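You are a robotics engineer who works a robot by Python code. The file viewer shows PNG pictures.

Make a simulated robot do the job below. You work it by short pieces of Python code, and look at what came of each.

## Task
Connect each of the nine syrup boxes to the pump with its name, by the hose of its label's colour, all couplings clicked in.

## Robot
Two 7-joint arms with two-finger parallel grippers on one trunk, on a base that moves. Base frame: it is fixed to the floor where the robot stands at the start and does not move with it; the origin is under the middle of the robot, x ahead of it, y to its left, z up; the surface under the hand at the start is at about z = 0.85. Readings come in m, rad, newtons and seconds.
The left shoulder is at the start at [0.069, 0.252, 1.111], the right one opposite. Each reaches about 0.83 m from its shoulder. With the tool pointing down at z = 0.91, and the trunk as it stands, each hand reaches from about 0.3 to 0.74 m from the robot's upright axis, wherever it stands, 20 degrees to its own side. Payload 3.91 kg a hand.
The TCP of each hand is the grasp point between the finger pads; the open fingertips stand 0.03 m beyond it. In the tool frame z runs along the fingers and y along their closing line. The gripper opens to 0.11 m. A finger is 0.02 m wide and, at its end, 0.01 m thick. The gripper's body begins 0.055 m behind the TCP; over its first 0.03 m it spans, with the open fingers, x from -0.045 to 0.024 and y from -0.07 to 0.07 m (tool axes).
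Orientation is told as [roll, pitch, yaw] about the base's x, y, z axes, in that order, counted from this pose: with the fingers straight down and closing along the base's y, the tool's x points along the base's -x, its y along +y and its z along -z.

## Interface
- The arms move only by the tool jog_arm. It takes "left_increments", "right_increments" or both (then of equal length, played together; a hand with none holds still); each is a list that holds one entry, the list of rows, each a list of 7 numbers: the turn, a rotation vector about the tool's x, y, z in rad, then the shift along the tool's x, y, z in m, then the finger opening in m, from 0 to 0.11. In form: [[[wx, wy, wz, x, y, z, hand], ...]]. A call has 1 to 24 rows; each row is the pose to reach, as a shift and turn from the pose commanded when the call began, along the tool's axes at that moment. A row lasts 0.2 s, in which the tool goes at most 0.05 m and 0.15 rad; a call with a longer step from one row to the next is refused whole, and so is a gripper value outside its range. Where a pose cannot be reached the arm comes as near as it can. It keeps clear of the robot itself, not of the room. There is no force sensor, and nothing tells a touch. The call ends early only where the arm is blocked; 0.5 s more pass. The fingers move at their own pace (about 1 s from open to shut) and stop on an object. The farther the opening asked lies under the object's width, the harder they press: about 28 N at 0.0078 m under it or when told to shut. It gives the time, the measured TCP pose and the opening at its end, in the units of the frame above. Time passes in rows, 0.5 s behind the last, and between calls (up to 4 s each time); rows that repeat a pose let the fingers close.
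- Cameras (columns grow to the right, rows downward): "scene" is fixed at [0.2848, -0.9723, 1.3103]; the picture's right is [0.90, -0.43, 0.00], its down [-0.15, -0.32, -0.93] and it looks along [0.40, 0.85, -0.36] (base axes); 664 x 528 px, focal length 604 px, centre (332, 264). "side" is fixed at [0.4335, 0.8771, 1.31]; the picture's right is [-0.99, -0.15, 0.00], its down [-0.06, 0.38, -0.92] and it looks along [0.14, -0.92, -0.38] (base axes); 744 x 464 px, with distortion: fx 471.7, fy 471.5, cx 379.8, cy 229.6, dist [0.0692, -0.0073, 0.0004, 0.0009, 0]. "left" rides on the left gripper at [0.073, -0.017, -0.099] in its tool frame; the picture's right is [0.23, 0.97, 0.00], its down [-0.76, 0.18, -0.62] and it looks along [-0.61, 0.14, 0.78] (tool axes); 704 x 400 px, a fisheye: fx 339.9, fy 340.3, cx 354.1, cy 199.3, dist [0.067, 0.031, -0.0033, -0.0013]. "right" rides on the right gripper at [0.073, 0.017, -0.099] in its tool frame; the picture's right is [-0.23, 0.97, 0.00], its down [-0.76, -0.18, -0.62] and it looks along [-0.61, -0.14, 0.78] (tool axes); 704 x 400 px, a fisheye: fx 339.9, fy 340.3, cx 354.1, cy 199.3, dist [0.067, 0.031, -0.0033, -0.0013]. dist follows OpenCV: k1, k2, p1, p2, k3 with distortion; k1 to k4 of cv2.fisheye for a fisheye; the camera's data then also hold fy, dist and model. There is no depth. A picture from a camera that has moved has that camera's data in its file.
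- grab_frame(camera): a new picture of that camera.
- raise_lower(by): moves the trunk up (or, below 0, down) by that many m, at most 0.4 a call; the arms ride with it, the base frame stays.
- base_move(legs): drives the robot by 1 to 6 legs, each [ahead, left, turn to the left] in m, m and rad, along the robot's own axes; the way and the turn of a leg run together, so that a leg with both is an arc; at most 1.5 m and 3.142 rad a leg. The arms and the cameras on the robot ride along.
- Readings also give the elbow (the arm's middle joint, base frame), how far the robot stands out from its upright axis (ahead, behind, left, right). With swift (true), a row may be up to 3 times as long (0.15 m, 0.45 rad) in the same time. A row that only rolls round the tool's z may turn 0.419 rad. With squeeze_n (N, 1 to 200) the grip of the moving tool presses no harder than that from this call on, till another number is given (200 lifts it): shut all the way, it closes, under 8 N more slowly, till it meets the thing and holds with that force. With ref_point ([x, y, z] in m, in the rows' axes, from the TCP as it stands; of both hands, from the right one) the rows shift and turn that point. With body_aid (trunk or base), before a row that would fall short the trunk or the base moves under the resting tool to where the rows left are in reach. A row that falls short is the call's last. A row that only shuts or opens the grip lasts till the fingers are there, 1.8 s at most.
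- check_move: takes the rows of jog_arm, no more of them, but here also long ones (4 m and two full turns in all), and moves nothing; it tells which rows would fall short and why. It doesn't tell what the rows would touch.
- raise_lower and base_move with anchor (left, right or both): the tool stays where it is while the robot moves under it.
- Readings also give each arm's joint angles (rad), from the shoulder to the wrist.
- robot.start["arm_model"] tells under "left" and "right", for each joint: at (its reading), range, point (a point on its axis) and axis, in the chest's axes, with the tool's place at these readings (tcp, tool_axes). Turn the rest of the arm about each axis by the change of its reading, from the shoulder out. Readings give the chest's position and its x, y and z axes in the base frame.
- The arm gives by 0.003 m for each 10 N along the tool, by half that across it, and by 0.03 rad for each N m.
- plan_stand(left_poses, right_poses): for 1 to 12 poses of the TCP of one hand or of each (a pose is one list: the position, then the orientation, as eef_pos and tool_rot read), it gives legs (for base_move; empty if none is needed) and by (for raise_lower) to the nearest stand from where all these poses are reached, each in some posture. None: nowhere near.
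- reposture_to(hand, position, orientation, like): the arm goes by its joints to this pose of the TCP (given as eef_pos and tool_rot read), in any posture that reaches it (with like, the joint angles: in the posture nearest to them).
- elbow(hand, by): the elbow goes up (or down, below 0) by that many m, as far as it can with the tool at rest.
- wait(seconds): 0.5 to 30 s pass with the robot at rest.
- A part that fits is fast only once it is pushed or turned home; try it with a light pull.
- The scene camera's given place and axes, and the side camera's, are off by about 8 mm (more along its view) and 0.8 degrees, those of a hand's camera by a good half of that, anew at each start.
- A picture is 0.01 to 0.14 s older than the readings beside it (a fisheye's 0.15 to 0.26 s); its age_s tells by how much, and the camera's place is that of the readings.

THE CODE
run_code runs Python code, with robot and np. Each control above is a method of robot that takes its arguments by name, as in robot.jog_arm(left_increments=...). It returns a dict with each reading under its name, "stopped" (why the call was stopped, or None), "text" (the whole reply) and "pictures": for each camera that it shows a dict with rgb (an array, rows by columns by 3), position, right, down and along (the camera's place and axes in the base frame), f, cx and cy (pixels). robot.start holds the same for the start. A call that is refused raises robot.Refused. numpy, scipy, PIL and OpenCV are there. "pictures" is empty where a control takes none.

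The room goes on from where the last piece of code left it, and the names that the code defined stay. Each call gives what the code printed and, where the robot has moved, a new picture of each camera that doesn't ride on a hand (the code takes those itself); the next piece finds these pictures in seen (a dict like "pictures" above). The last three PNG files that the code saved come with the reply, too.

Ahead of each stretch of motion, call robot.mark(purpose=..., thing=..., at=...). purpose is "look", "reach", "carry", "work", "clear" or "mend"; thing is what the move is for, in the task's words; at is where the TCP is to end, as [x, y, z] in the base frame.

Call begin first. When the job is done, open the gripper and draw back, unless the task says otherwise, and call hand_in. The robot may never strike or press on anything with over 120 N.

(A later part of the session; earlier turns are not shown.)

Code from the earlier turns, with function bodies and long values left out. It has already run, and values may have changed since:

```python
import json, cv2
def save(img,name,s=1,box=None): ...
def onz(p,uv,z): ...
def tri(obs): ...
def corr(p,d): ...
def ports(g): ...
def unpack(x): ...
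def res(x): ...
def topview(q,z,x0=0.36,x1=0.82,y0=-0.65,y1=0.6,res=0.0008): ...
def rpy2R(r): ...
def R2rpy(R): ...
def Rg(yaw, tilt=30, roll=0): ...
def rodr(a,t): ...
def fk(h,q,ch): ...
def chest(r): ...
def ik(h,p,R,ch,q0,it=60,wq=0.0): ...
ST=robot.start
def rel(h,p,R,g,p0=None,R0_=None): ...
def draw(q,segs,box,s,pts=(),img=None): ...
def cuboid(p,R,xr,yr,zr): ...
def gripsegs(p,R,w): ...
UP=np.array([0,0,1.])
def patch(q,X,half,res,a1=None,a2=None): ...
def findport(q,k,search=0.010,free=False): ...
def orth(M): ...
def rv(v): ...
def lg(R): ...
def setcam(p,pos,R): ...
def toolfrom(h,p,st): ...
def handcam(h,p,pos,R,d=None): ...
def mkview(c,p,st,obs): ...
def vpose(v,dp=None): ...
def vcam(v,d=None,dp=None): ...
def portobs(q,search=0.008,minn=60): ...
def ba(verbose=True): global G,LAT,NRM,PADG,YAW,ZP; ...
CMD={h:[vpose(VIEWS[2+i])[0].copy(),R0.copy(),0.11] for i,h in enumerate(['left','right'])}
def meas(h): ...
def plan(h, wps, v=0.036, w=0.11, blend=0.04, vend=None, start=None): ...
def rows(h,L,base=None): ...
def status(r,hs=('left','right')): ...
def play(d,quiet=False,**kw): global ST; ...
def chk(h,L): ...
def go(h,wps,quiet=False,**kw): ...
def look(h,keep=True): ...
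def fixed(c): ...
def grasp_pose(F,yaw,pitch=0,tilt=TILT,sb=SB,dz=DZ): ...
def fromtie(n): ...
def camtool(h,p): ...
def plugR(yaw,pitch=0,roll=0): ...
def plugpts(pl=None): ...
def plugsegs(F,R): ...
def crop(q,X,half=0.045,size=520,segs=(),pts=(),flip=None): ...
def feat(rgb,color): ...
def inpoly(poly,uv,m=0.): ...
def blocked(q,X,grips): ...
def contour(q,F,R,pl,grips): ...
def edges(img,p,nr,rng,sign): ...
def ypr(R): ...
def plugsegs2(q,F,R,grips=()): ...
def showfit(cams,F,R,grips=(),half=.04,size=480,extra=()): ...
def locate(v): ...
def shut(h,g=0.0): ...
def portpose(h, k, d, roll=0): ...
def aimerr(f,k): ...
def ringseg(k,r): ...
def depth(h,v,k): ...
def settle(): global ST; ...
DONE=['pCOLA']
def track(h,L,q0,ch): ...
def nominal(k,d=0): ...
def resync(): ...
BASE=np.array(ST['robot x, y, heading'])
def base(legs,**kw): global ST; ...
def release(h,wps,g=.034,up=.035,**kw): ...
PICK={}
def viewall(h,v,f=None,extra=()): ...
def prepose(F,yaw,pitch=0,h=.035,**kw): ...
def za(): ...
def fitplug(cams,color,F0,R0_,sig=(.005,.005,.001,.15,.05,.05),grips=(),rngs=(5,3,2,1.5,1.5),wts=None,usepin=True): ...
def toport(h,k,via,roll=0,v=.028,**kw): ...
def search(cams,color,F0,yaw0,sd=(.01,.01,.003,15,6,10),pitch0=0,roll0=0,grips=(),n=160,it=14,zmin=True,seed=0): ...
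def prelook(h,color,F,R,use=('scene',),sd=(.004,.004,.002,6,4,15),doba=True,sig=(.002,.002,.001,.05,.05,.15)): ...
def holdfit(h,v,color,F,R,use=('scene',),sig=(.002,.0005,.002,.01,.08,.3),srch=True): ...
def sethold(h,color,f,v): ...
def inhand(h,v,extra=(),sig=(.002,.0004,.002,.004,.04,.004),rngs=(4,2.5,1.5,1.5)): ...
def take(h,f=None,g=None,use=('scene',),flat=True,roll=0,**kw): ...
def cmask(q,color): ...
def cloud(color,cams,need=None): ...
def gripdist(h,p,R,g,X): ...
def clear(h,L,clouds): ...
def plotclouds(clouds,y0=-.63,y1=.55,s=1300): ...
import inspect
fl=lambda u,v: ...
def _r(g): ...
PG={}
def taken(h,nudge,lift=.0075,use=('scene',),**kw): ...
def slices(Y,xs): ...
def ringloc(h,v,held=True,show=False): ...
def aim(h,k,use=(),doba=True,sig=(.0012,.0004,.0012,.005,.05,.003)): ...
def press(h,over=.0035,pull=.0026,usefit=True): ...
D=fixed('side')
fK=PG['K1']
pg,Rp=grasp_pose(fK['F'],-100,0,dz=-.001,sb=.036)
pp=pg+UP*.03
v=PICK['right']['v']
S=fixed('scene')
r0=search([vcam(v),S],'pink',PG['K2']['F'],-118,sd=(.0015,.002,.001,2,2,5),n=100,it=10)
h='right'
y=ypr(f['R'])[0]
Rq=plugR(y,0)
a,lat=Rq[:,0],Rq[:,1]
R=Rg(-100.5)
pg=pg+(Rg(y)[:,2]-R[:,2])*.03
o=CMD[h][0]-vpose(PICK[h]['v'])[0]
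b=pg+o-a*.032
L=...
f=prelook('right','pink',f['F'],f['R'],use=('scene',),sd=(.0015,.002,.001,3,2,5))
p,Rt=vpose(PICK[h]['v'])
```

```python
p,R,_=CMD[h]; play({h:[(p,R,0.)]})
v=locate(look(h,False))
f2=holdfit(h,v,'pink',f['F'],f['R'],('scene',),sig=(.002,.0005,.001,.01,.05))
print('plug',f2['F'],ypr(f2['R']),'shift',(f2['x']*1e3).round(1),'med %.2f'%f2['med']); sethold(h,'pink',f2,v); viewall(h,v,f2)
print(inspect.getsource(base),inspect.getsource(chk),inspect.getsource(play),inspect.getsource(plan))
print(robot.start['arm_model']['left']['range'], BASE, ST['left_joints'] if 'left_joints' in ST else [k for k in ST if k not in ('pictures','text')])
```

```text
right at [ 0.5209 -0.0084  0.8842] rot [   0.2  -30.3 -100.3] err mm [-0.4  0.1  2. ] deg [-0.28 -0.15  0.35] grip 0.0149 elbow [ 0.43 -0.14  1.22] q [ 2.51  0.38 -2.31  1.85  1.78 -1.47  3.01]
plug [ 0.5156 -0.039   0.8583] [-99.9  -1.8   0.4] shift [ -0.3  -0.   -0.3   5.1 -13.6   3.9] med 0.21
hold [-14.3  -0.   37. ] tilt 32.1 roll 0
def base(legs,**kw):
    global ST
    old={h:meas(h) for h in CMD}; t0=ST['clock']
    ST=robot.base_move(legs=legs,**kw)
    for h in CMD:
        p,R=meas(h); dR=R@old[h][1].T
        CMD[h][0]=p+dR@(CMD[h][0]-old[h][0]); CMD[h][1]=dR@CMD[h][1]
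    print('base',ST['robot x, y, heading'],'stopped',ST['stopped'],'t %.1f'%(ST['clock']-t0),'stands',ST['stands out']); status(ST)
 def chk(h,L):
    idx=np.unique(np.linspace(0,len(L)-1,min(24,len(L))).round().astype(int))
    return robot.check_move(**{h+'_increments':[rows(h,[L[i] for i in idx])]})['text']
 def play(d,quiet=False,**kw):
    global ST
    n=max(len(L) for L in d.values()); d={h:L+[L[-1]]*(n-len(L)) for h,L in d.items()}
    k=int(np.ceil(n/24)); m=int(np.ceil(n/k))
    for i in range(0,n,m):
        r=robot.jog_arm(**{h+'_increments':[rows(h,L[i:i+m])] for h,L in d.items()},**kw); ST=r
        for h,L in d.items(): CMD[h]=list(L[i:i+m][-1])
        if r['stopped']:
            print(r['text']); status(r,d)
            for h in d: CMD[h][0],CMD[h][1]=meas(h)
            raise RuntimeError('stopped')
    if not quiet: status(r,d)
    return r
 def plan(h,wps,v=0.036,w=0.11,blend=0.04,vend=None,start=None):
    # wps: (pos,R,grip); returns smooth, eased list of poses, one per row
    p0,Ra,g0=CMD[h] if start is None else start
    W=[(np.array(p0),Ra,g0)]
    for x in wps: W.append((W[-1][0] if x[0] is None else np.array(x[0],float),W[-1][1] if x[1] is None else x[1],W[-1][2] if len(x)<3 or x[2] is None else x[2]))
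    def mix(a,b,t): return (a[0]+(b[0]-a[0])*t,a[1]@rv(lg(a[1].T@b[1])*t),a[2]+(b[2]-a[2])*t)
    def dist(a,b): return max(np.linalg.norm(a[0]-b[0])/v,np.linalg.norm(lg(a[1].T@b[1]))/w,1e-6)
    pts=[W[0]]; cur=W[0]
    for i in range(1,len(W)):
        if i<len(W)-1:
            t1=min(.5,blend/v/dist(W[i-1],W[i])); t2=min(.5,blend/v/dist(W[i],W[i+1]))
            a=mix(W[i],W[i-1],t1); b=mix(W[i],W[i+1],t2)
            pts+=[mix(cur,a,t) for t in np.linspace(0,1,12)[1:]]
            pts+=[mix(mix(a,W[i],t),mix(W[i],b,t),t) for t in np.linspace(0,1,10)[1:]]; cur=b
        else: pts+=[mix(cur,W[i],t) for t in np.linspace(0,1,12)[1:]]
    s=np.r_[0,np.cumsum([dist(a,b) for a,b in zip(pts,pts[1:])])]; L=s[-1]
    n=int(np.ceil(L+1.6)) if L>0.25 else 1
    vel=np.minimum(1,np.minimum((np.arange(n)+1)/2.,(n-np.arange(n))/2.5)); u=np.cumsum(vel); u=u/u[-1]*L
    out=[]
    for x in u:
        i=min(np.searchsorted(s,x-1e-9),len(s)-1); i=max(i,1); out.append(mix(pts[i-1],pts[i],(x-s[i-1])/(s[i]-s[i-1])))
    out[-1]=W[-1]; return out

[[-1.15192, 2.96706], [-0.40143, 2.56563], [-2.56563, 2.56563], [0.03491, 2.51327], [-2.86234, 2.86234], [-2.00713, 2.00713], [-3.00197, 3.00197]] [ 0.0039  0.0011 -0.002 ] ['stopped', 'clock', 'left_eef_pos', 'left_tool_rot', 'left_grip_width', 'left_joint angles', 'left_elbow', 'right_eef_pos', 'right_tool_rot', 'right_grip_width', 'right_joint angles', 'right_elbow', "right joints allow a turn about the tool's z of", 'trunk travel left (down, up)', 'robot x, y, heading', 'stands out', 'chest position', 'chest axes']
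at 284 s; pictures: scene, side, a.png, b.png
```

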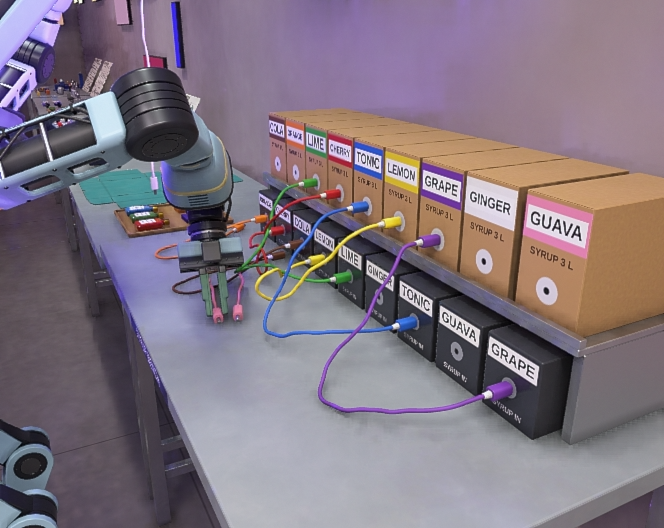

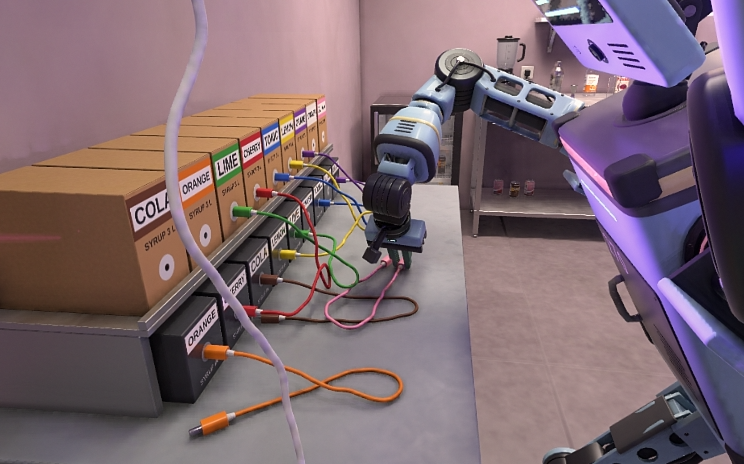

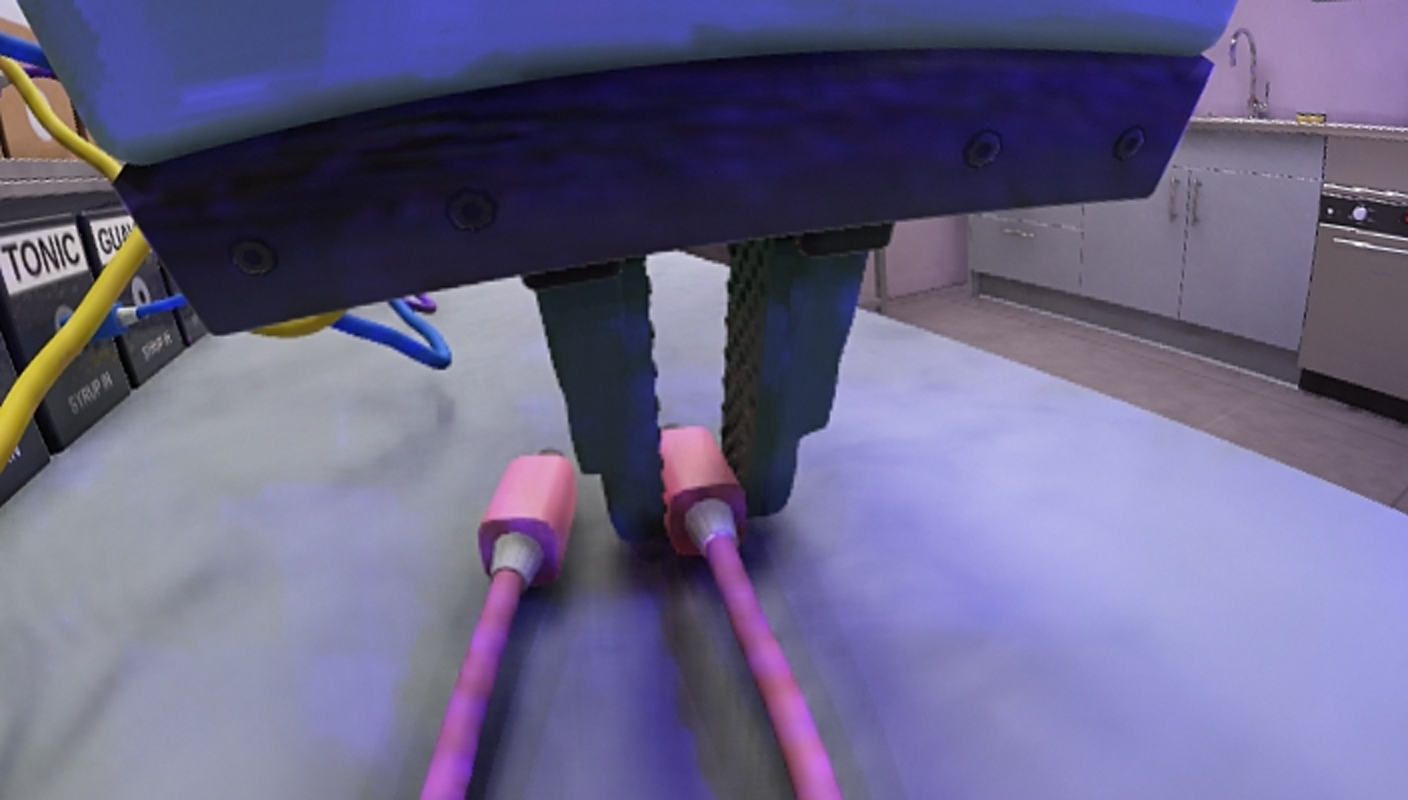

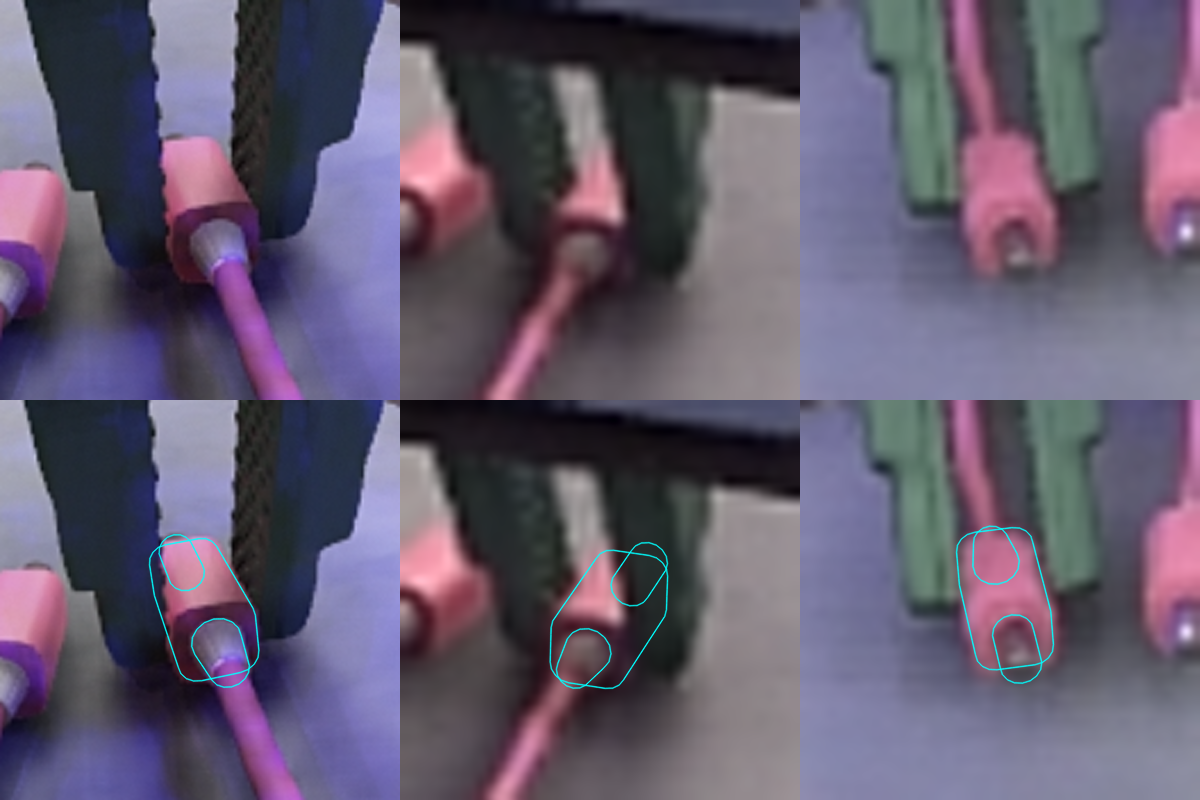

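```python
print(ST['stands out'],ST['robot x, y, heading'],ST['left_joint angles'],ST['trunk travel left (down, up)'])
ppL,RpL=portpose('left','pGINGER',0.0)
for by in (-.17,-.22,-.27):
    d=np.array([0,.211-by,0])
    W=[(np.array([.53,-.10,1.52])+d,Rg(-35,72),0),(np.array([.52,-.36,1.44])+d,Rg(-40,70),0),(np.array([.53,-.30,1.25])+d,Rg(-25,55),0),(np.array([.58,-.22,1.10])+d,Rg(-8,38),0),(np.array([.67,-.205,1.0])+d,RpL,0),(ppL+d,RpL,0)]
    print(by,chk('left',plan('left',W))[:600])
```

```text
[0.56, 0.3, 0.566, 0.428] [0.0564, 0.2053, 0.004] [2.759, 0.869, -0.969, 1.115, 1.599, -1.47, -0.014] [-0.371, 0.143]
-0.17 left hand would fall short: row 9, 10, 11, 12, 13, 14, 15, 16, 17, 18, 19, 20, 21, 22, 23, 24 (row 9: the arm would meet the robot's body; short by 0.012 m and 0.0 rad; another posture of the arm reaches the last pose; with body_aid the robot looks for a place from which the rows are in reach)
-0.22 left hand would fall short: row 10, 11, 12, 13, 14, 15, 16, 17, 18, 19, 20, 21, 22, 23, 24 (row 10: the arm would meet the robot's body; short by 0.065 m and 0.035 rad; another posture of the arm reaches the last pose; with body_aid the robot looks for a place from which the rows are in reach)
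-0.27 left hand would fall short: row 10, 11, 12, 13, 14, 15, 16, 17, 18, 19, 20, 21, 22, 23, 24 (row 10: the arm would meet the robot's body; short by 0.066 m and 0.035 rad; another posture of the arm reaches the last pose; with body_aid the robot looks for a place from which the rows are in reach)
at 284 s; pictures: scene, side
```

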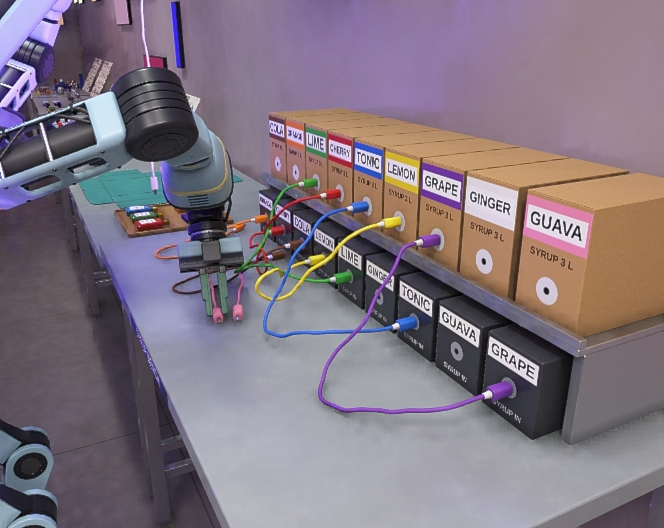

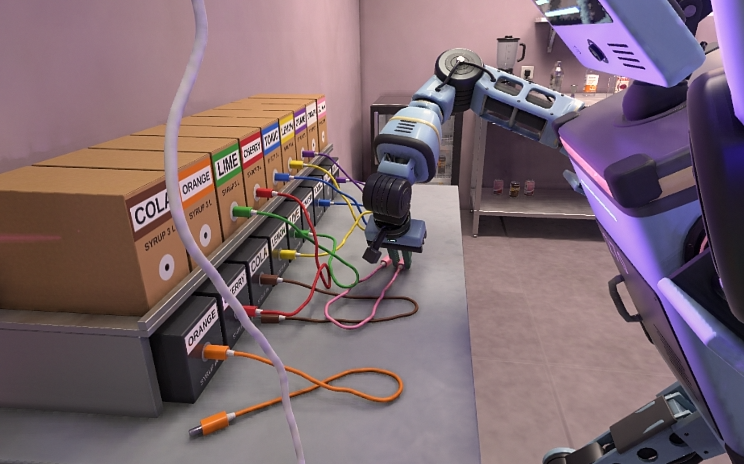

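```python
by=.2053
for yaw,tilt in ((-60,65),(-85,65),(-85,45)):
  for x in (.50,.55):
    out=[]
    for yr in (.15,.05,-.05,-.15):
        W=[(np.array([.58,by+.33,1.5]),Rg(yaw,tilt),0),(np.array([x,by+yr,1.46]),Rg(yaw,tilt),0)]
        t=chk('left',plan('left',W)); out.append((yr,'ok' if 'every' in t else t[t.find('(row'):][:75]))
    print(yaw,tilt,x,out)
```

```text
-60 65 0.5 [(0.15, 'ok'), (0.05, 'ok'), (-0.05, 'ok'), (-0.15, "(row 18: the arm would meet the robot's body; short by 0.009 m and 0.0 rad;")]
-60 65 0.55 [(0.15, 'ok'), (0.05, 'ok'), (-0.05, 'ok'), (-0.15, 'ok')]
-85 65 0.5 [(0.15, '(row 8: the arm is stretched; short by 0.007 m and 0.105 rad; another postu'), (0.05, '(row 8: joint 1 at its end (1 is at the shoulder); short by 0.009 m and 0.1'), (-0.05, '(row 8: joint 1 at its end (1 is at the shoulder); short by 0.008 m and 0.1'), (-0.15, '(row 8: joint 1 at its end (1 is at the shoulder); short by 0.008 m and 0.1')]
-85 65 0.55 [(0.15, '(row 8: joint 1 at its end (1 is at the shoulder); short by 0.009 m and 0.1'), (0.05, '(row 8: the arm is stretched; short by 0.008 m and 0.14 rad; another postur'), (-0.05, '(row 8: the arm is stretched; short by 0.007 m and 0.105 rad; another postu'), (-0.15, '(row 8: the arm is stretched; short by 0.007 m and 0.105 rad; the last pose')]
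-85 45 0.5 [(0.15, '(row 7: the arm is stretched; short by 0.007 m and 0.122 rad; another postu'), (0.05, '(row 7: joint 1 at its end (1 is at the shoulder); short by 0.008 m and 0.1'), (-0.05, '(row 7: joint 1 at its end (1 is at the shoulder); short by 0.008 m and 0.1'), (-0.15, '(row 7: joint 1 at its end (1 is at the shoulder); short by 0.015 m and 0.2')]
-85 45 0.55 [(0.15, '(row 7: joint 1 at its end (1 is at the shoulder); short by 0.008 m and 0.1'), (0.05, '(row 7: joint 1 at its end (1 is at the shoulder); short by 0.008 m and 0.1'), (-0.05, '(row 7: joint 1 at its end (1 is at the shoulder); short by 0.008 m and 0.1'), (-0.15, '(row 7: joint 1 at its end (1 is at the shoulder); short by 0.009 m and 0.1')]
at 284 s; pictures: scene, side
```

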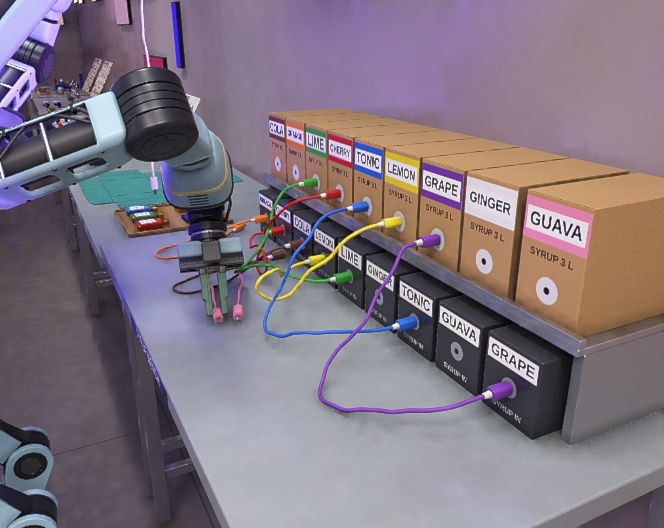

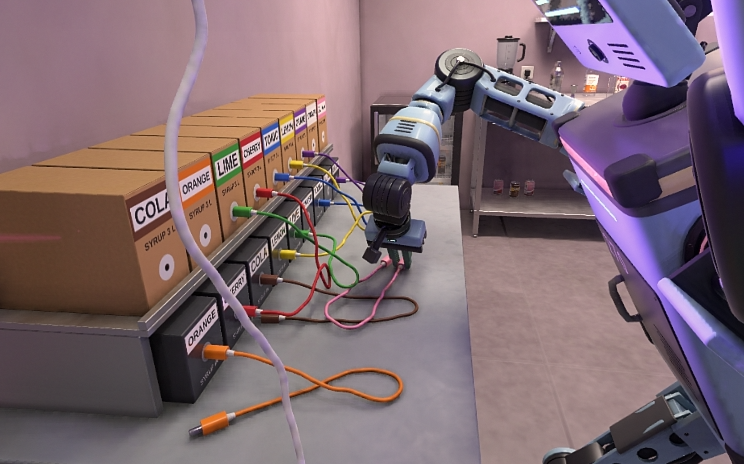

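```python
pp,Rp=portpose('right','pGUAVA',.027)
robot.mark(purpose='carry',thing='pink hose coupling to the GUAVA pump',at=pp.tolist())
p0=CMD['right'][0]
go('right',[(p0+[0,-.008,.04],Rg(-96),0),(np.array([.505,-.03,.99]),Rg(-80),0)],v=.026)
base([[0.0,-0.405,-0.004]])
S=fixed('scene'); D=fixed('side'); save(D['rgb'],'a.png',3,box=(170,100,520,450)); save(S['rgb'],'b.png',2)
```

```text
right at [ 0.5056 -0.0295  0.991 ] rot [  0.1 -30.3 -80. ] err mm [0.6 0.5 1. ] deg [-0.29 -0.15  0.07] grip 0.0149 elbow [ 0.38 -0.2   1.26] q [ 2.69  0.59 -2.12  2.08  1.71 -1.67  2.7 ]
base [0.057, -0.1929, 0.003] stopped None t 4.1 stands [0.56, 0.301, 0.565, 0.491]
left at [0.5819 0.2061 1.4994] rot [ -0.2 -74.1 -24.4] err mm [-2.4 -0.8  0.4] deg [-0.22 -0.18  0.32] grip 0.0147 elbow [0.3  0.29 1.27] q [ 2.77  0.86 -0.97  1.11  1.6  -1.47 -0.02]
right at [ 0.5054 -0.4321  0.9915] rot [  0.2 -30.3 -80. ] err mm [0.6 0.5 1. ] deg [-0.29 -0.15  0.07] grip 0.0149 elbow [ 0.38 -0.61  1.26] q [ 2.69  0.59 -2.12  2.08  1.7  -1.67  2.7 ]
at 290 s; pictures: scene, side, a.png, b.png
```

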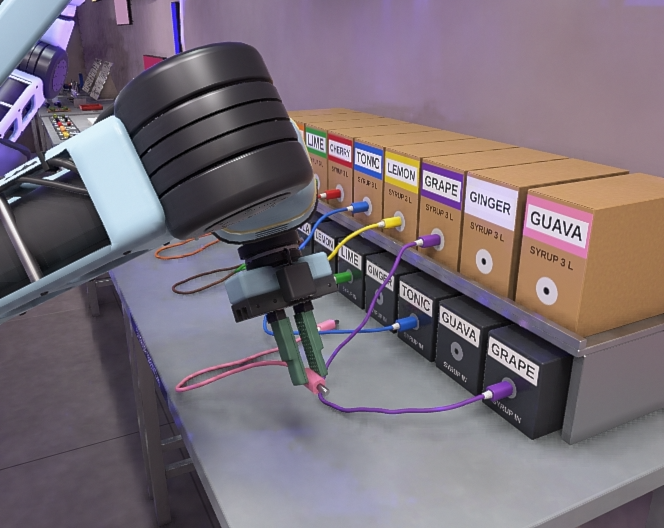

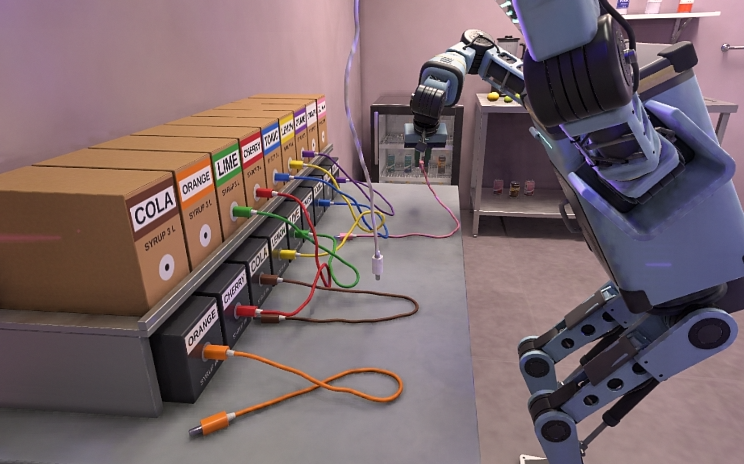

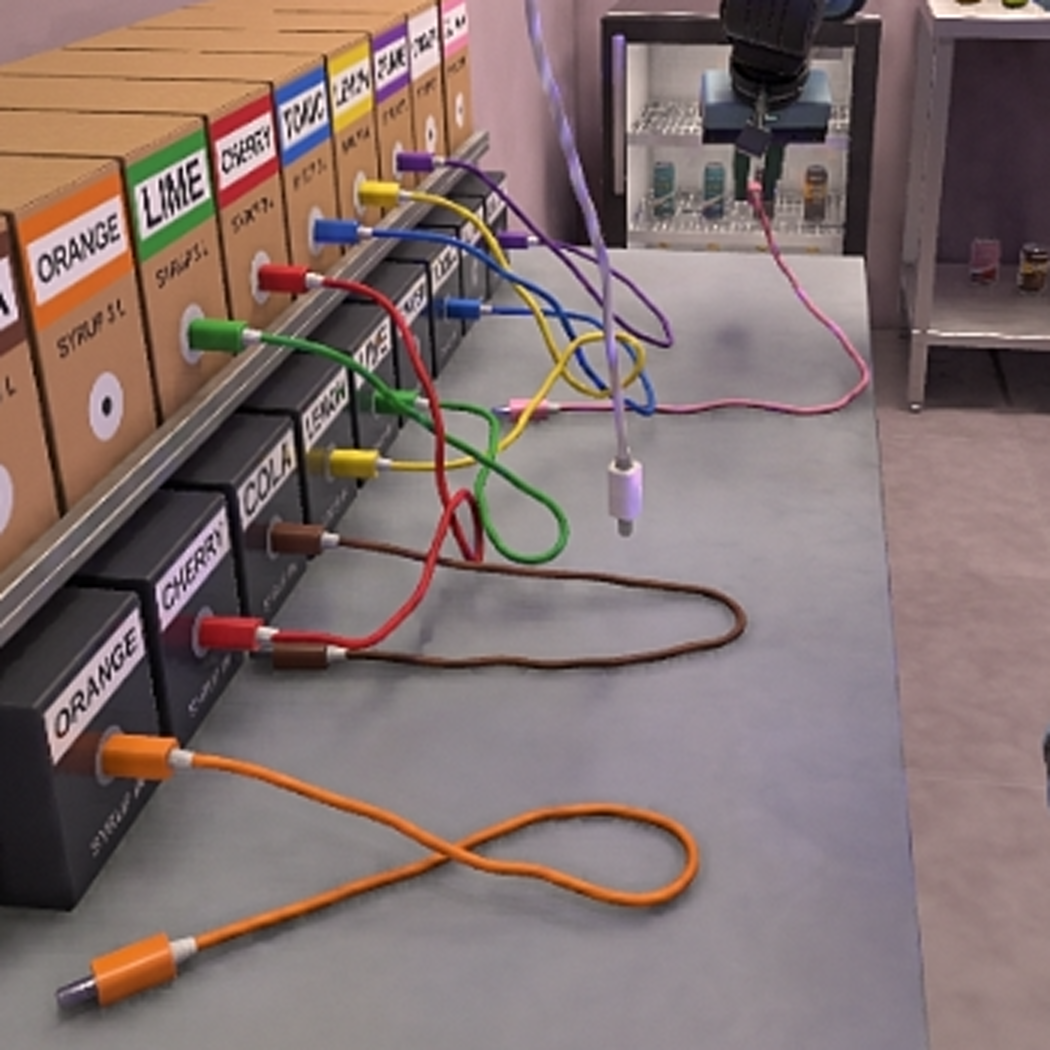

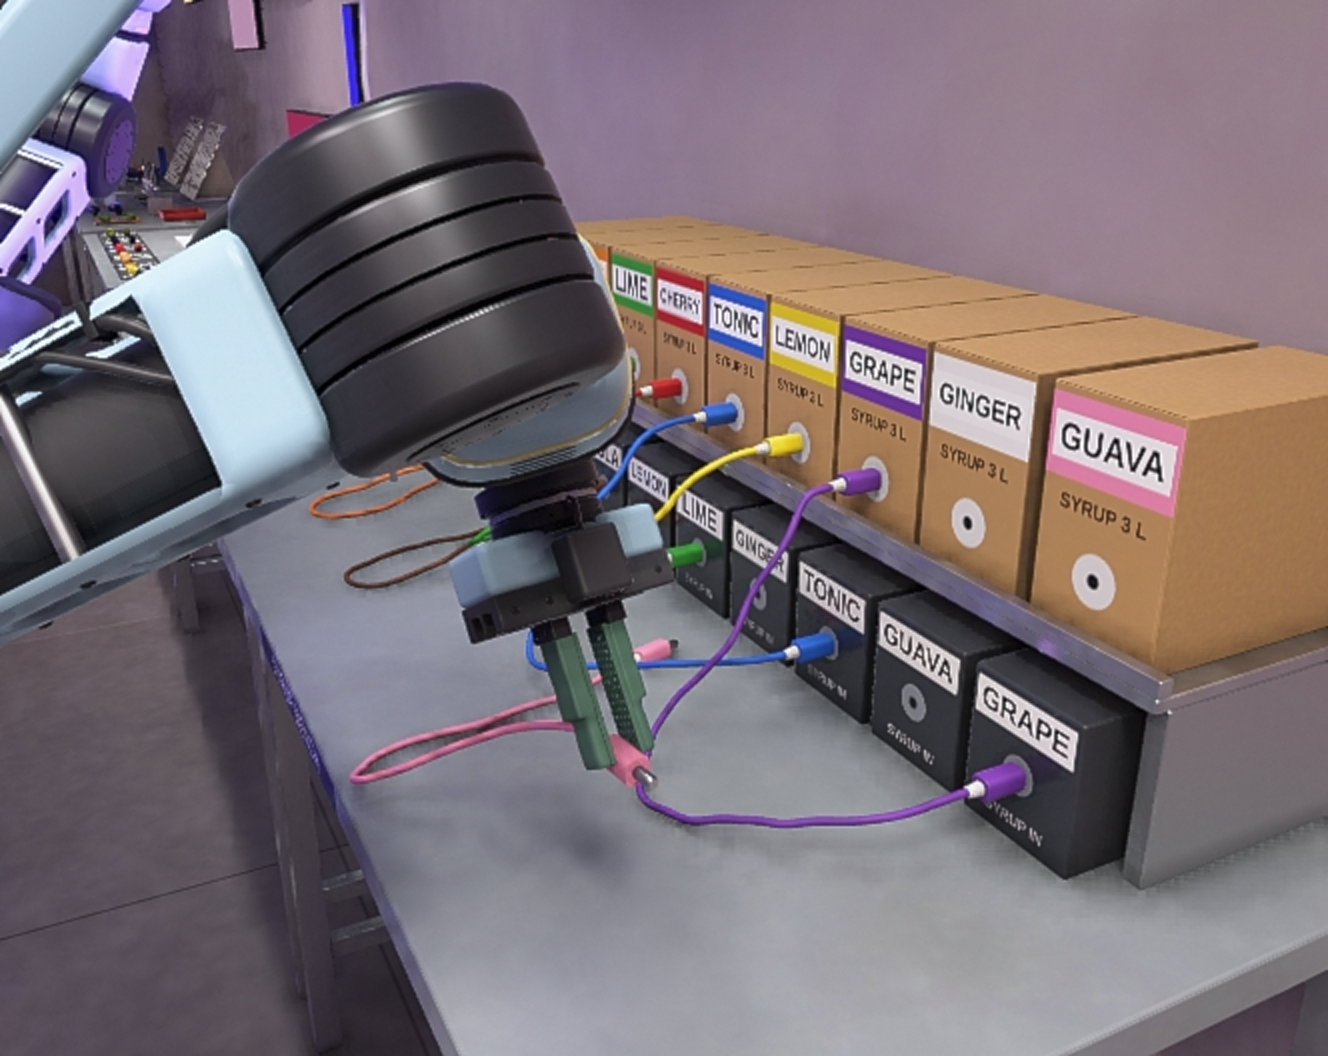

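```python
robot.mark(purpose='mend',thing='draw the pink hose out from under the blue loop and lift it free',at=[.60,-.42,1.51])
W=[(np.array([.49,-.48,1.13]),Rg(-55,40),0),(np.array([.50,-.48,1.33]),Rg(-25,60),0),(np.array([.54,-.46,1.50]),Rg(-5,72),0),(np.array([.60,-.42,1.51]),Rg(0,72),0)]
W2=[(np.array([.72,-.37,1.50]),Rg(0,72),0),(np.array([.70,-.38,1.41]),Rg(0,68),0),(np.array([.58,-.44,1.22]),Rg(0,48),0),(np.array([.62,-.48,1.10]),Rg(0,34),0),(portpose('right','bGUAVA',0)[0],portpose('right','bGUAVA',0)[1],0)]
print(chk('right',plan('right',W+W2)))
go('right',W,v=.022)
S=fixed('scene'); D=fixed('side'); save(D['rgb'],'a.png',3,box=(220,0,520,350)); save(S['rgb'],'b.png',2)
```

```text
every row is in reach
right at [ 0.5998 -0.4188  1.5095] rot [ -1.  -72.1   0.8] err mm [-0.2  1.2 -0.5] deg [-0.3  -0.14 -0.12] grip 0.0149 elbow [ 0.35 -0.58  1.32] q [ 2.82  0.51 -1.08  1.3   1.07 -1.64  0.65]
at 298 s; pictures: scene, side, a.png, b.png
```

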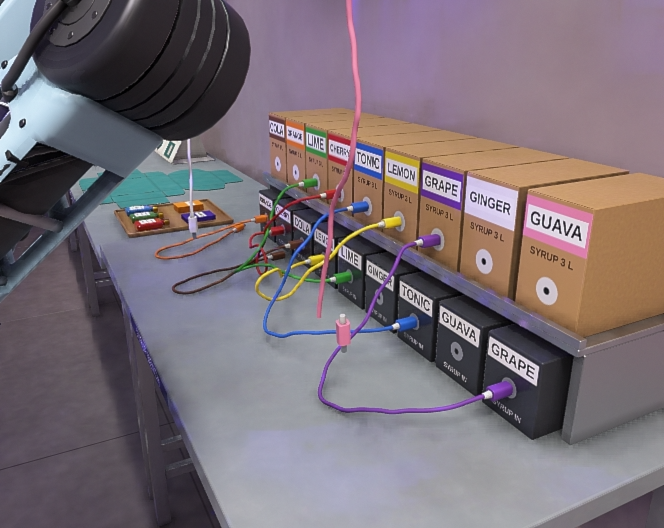

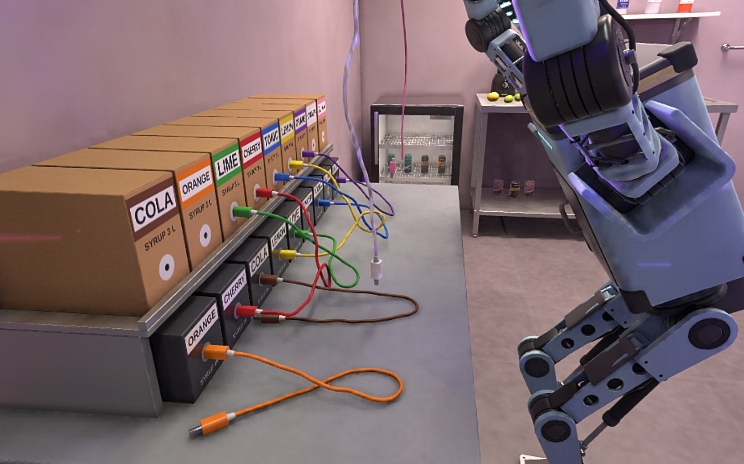

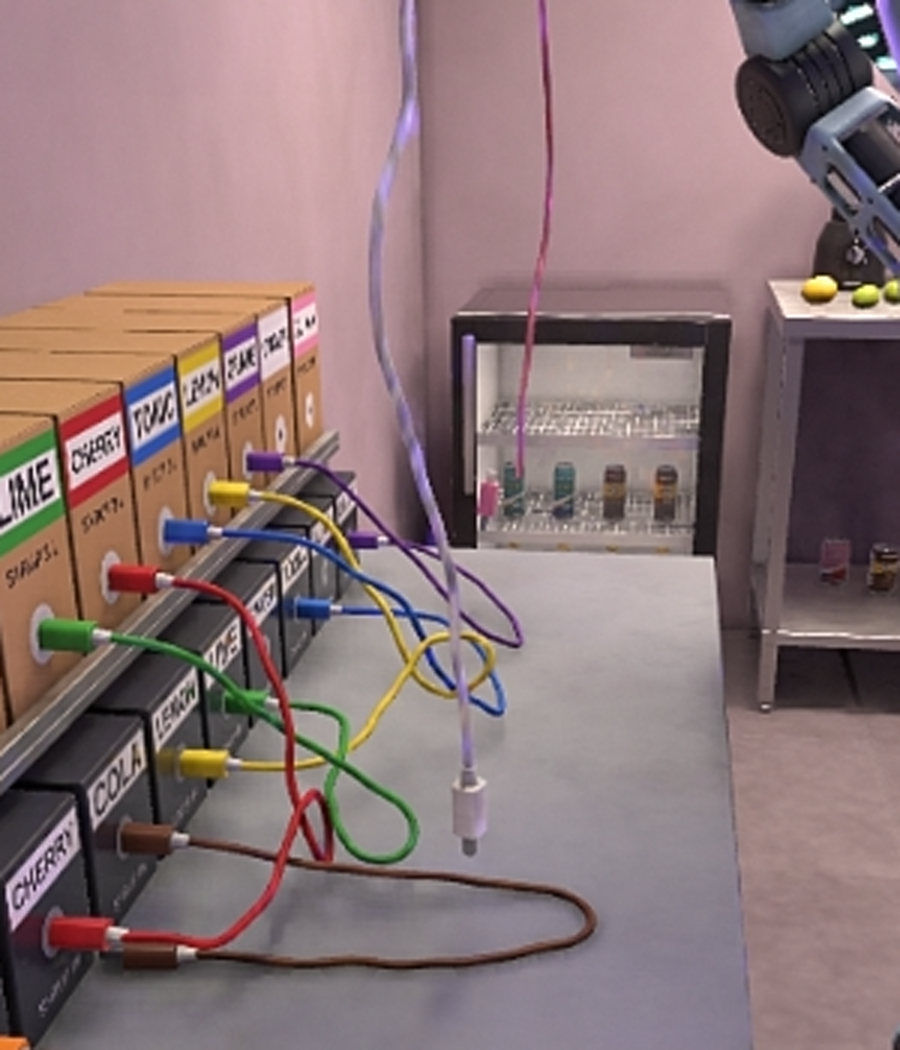

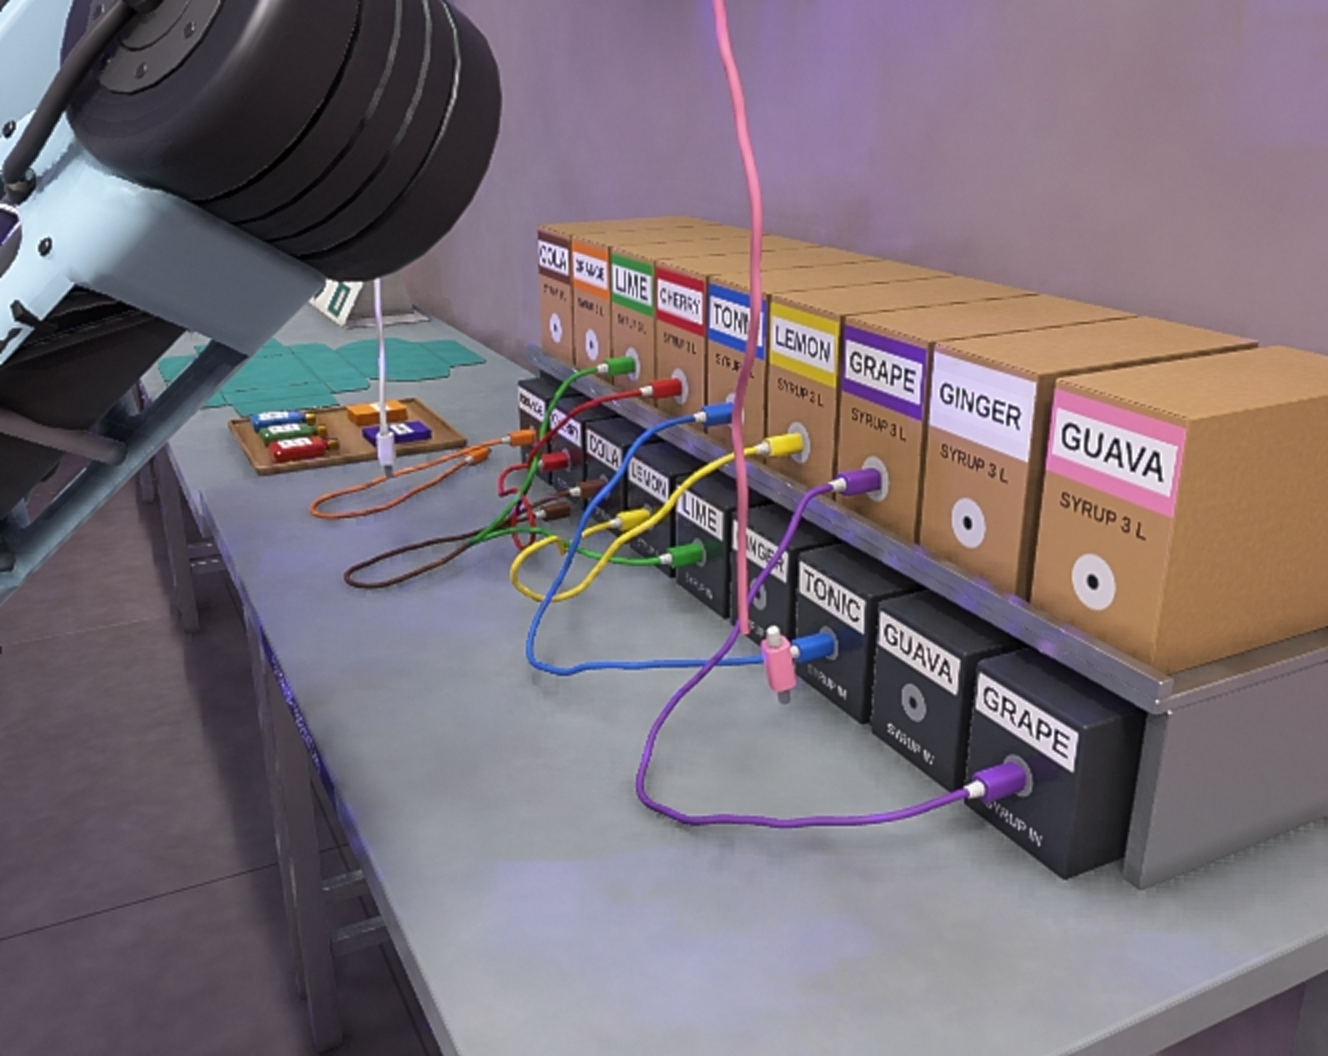

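```python
def blob(q,color,box):
    m=cmask(q,color).astype(np.uint8); x0,y0,x1,y1=[2*b for b in box]; mm=np.zeros_like(m); mm[y0:y1,x0:x1]=m[y0:y1,x0:x1]
    d=cv2.distanceTransform(mm,cv2.DIST_L2,5); d=cv2.GaussianBlur(d,(0,0),2); r,c=np.unravel_index(d.argmax(),d.shape); return np.array([c/2-.25,r/2-.25])
for i in range(10):
    r=robot.grab_frame(camera='scene'); S=fixed('scene'); D=fixed('side')
    u1=blob(S,'pink',(200,280,520,420)); u2=blob(D,'pink',(345,145,450,200))
    print(r.get('clock'),u1,u2,tri([(S,u1),(D,u2)]))
save(S['rgb'],'a.png',2)
```

```text
None [385.25 342.75] [376.25 157.75] (array([ 0.6269, -0.4261,  0.9792]), [array([ 5.9, -6.2]), array([2.7, 2.5])])
None [354.25 347.25] [384.75 160.75] (array([ 0.5971, -0.4088,  0.9741]), [array([ 8.3, -7.8]), array([3.8, 3.1])])
None [271.25 341.75] [428.75 158.75] (array([ 0.4842, -0.3997,  0.9938]), [array([ 0.6, -0.4]), array([0.3, 0.1])])
None [347.75 339.25] [406.25 166.25] (array([ 0.56  , -0.4164,  0.9758]), [array([-9.8,  8.3]), array([-4.2, -3.3])])
None [390.25 340.25] [374.75 158.75] (array([ 0.6329, -0.4243,  0.9783]), [array([ 4.4, -4.7]), array([2. , 1.9])])
None [269.25 349.25] [424.75 165.75] (array([ 0.4905, -0.3833,  0.9767]), [array([ 3.2, -2. ]), array([1.4, 0.7])])
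None [312.25 347.75] [419.75 164.25] (array([ 0.5184, -0.416 ,  0.9789]), [array([-6.9,  5. ]), array([-2.9, -1.9])])
None [381.25 340.25] [390.75 161.75] (array([ 0.6005, -0.4359,  0.9787]), [array([-5. ,  4.9]), array([-2.2, -1.9])])
None [389.75 341.25] [374.75 160.75] (array([ 0.6334, -0.421 ,  0.9742]), [array([ 3.7, -3.9]), array([1.7, 1.6])])
None [279.25 345.75] [419.25 161.75] (array([ 0.5034, -0.3903,  0.9838]), [array([ 5.5, -3.7]), array([2.4, 1.4])])
at 313 s; pictures: a.png
```

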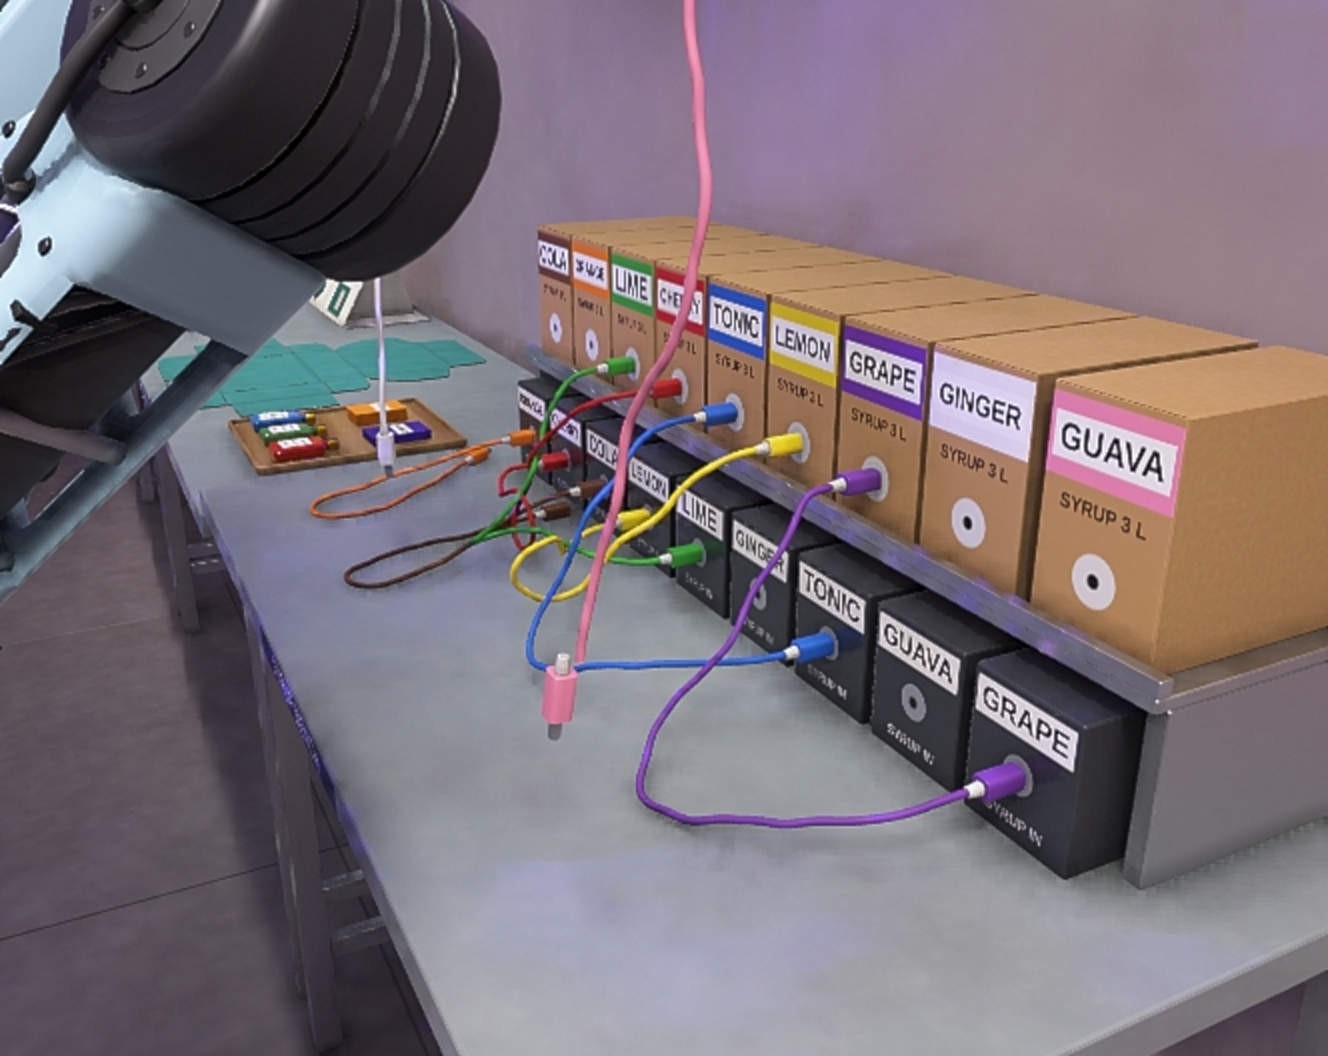

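```python
robot.mark(purpose='carry',thing='pink hose: lay its far end down in front of the GUAVA pump',at=[.705,-.356,1.40])
p0,R,_=CMD['right']; p1=np.array([.705,-.356,1.465])
L=[(p0+(p1-p0)*t,R,0) for t in np.arange(1,8)/7]+[(np.array([.705,-.356,z]),R,0) for z in (1.452,1.44,1.43,1.424,1.420,1.416,1.413,1.410,1.407,1.404,1.401,1.398)]
print(chk('right',L)); play({'right':L})
S=fixed('scene'); D=fixed('side'); save(S['rgb'],'a.png',3,box=(250,150,600,480)); save(D['rgb'],'b.png',5,box=(290,100,470,280))
```

```text
every row is in reach
right at [ 0.705  -0.3541  1.3987] rot [ -1.  -72.2   0.7] err mm [0.  1.9 0.7] deg [-0.3  -0.19 -0.24] grip 0.0149 elbow [ 0.4  -0.56  1.26] q [ 2.57  0.44 -1.16  1.36  0.88 -1.45  0.82]
at 318 s; pictures: scene, side, a.png, b.png
```

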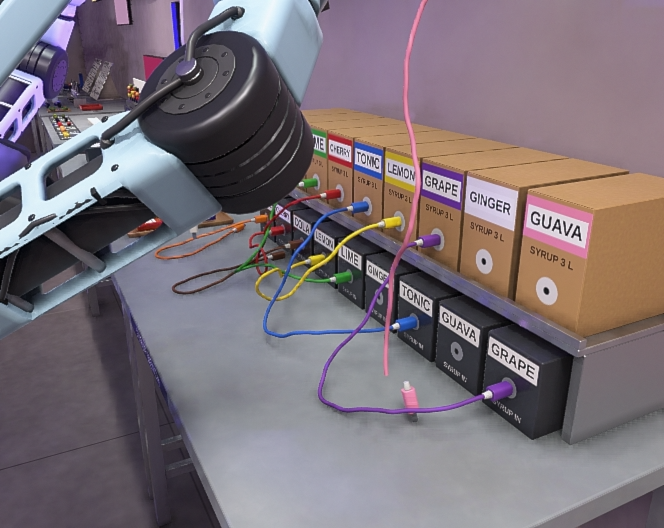

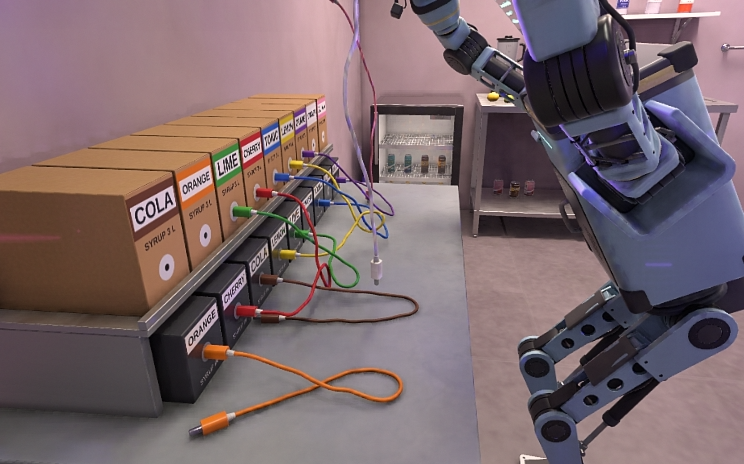

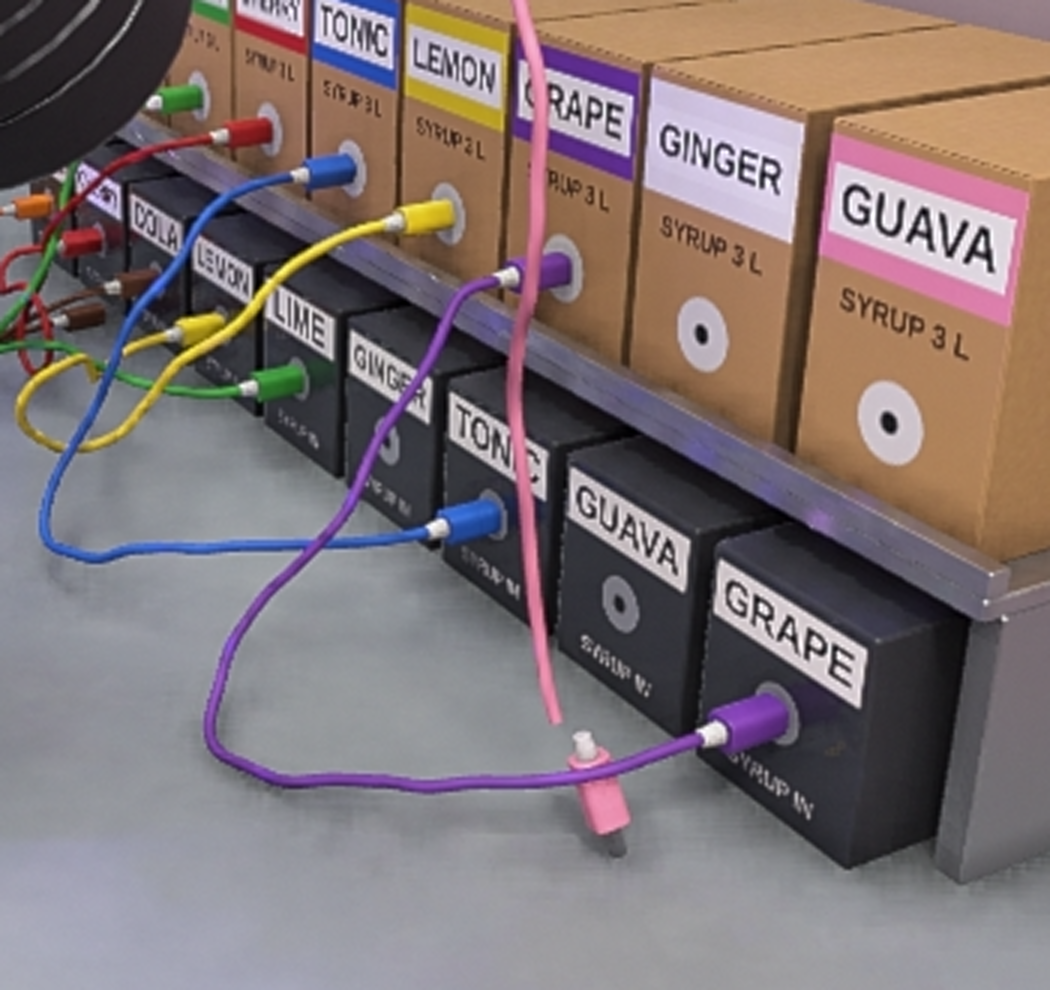

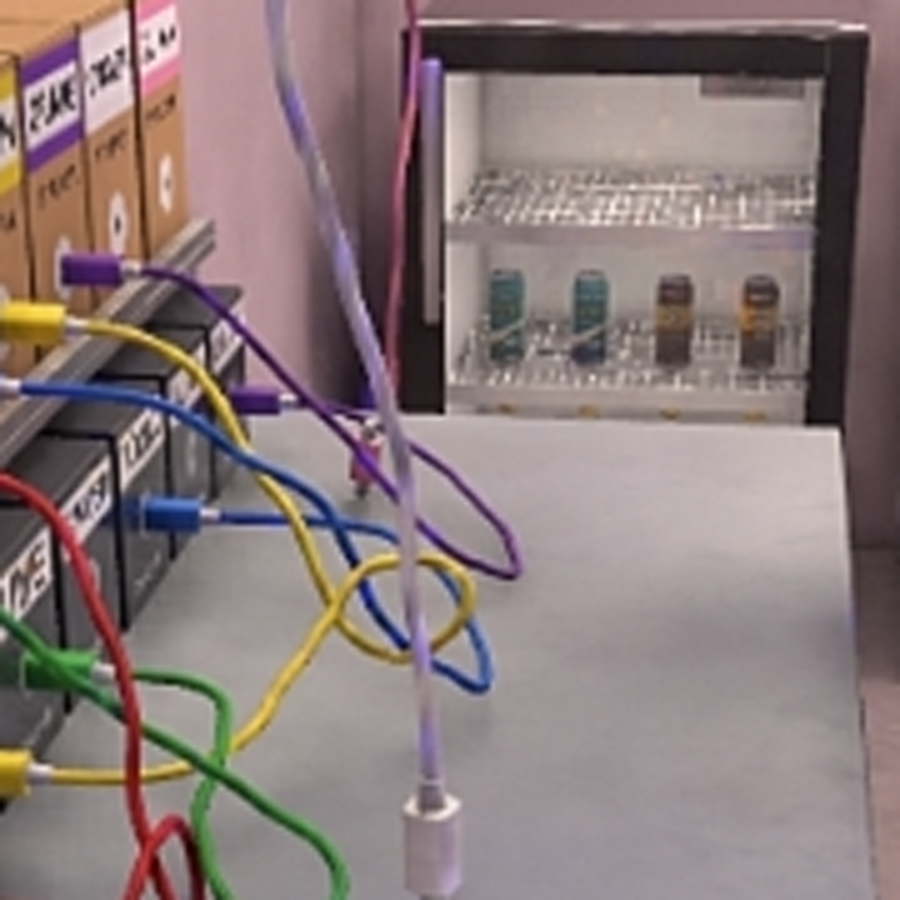

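```python
for i in range(3):
    S=fixed('scene'); u1=blob(S,'pink',(330,360,480,440)); print(u1,onz(S,u1,.876))
D=fixed('side'); save(S['rgb'],'a.png',3,box=(250,150,600,480)); save(D['rgb'],'b.png',5,box=(290,100,470,280))
```

```text
[425.25 368.25] [[ 0.7257 -0.363   0.876 ]]
[388.25 374.25] [[ 0.6701 -0.3538  0.876 ]]
[388.75 378.75] [[ 0.6646 -0.3642  0.876 ]]
at 323 s; pictures: a.png, b.png
```

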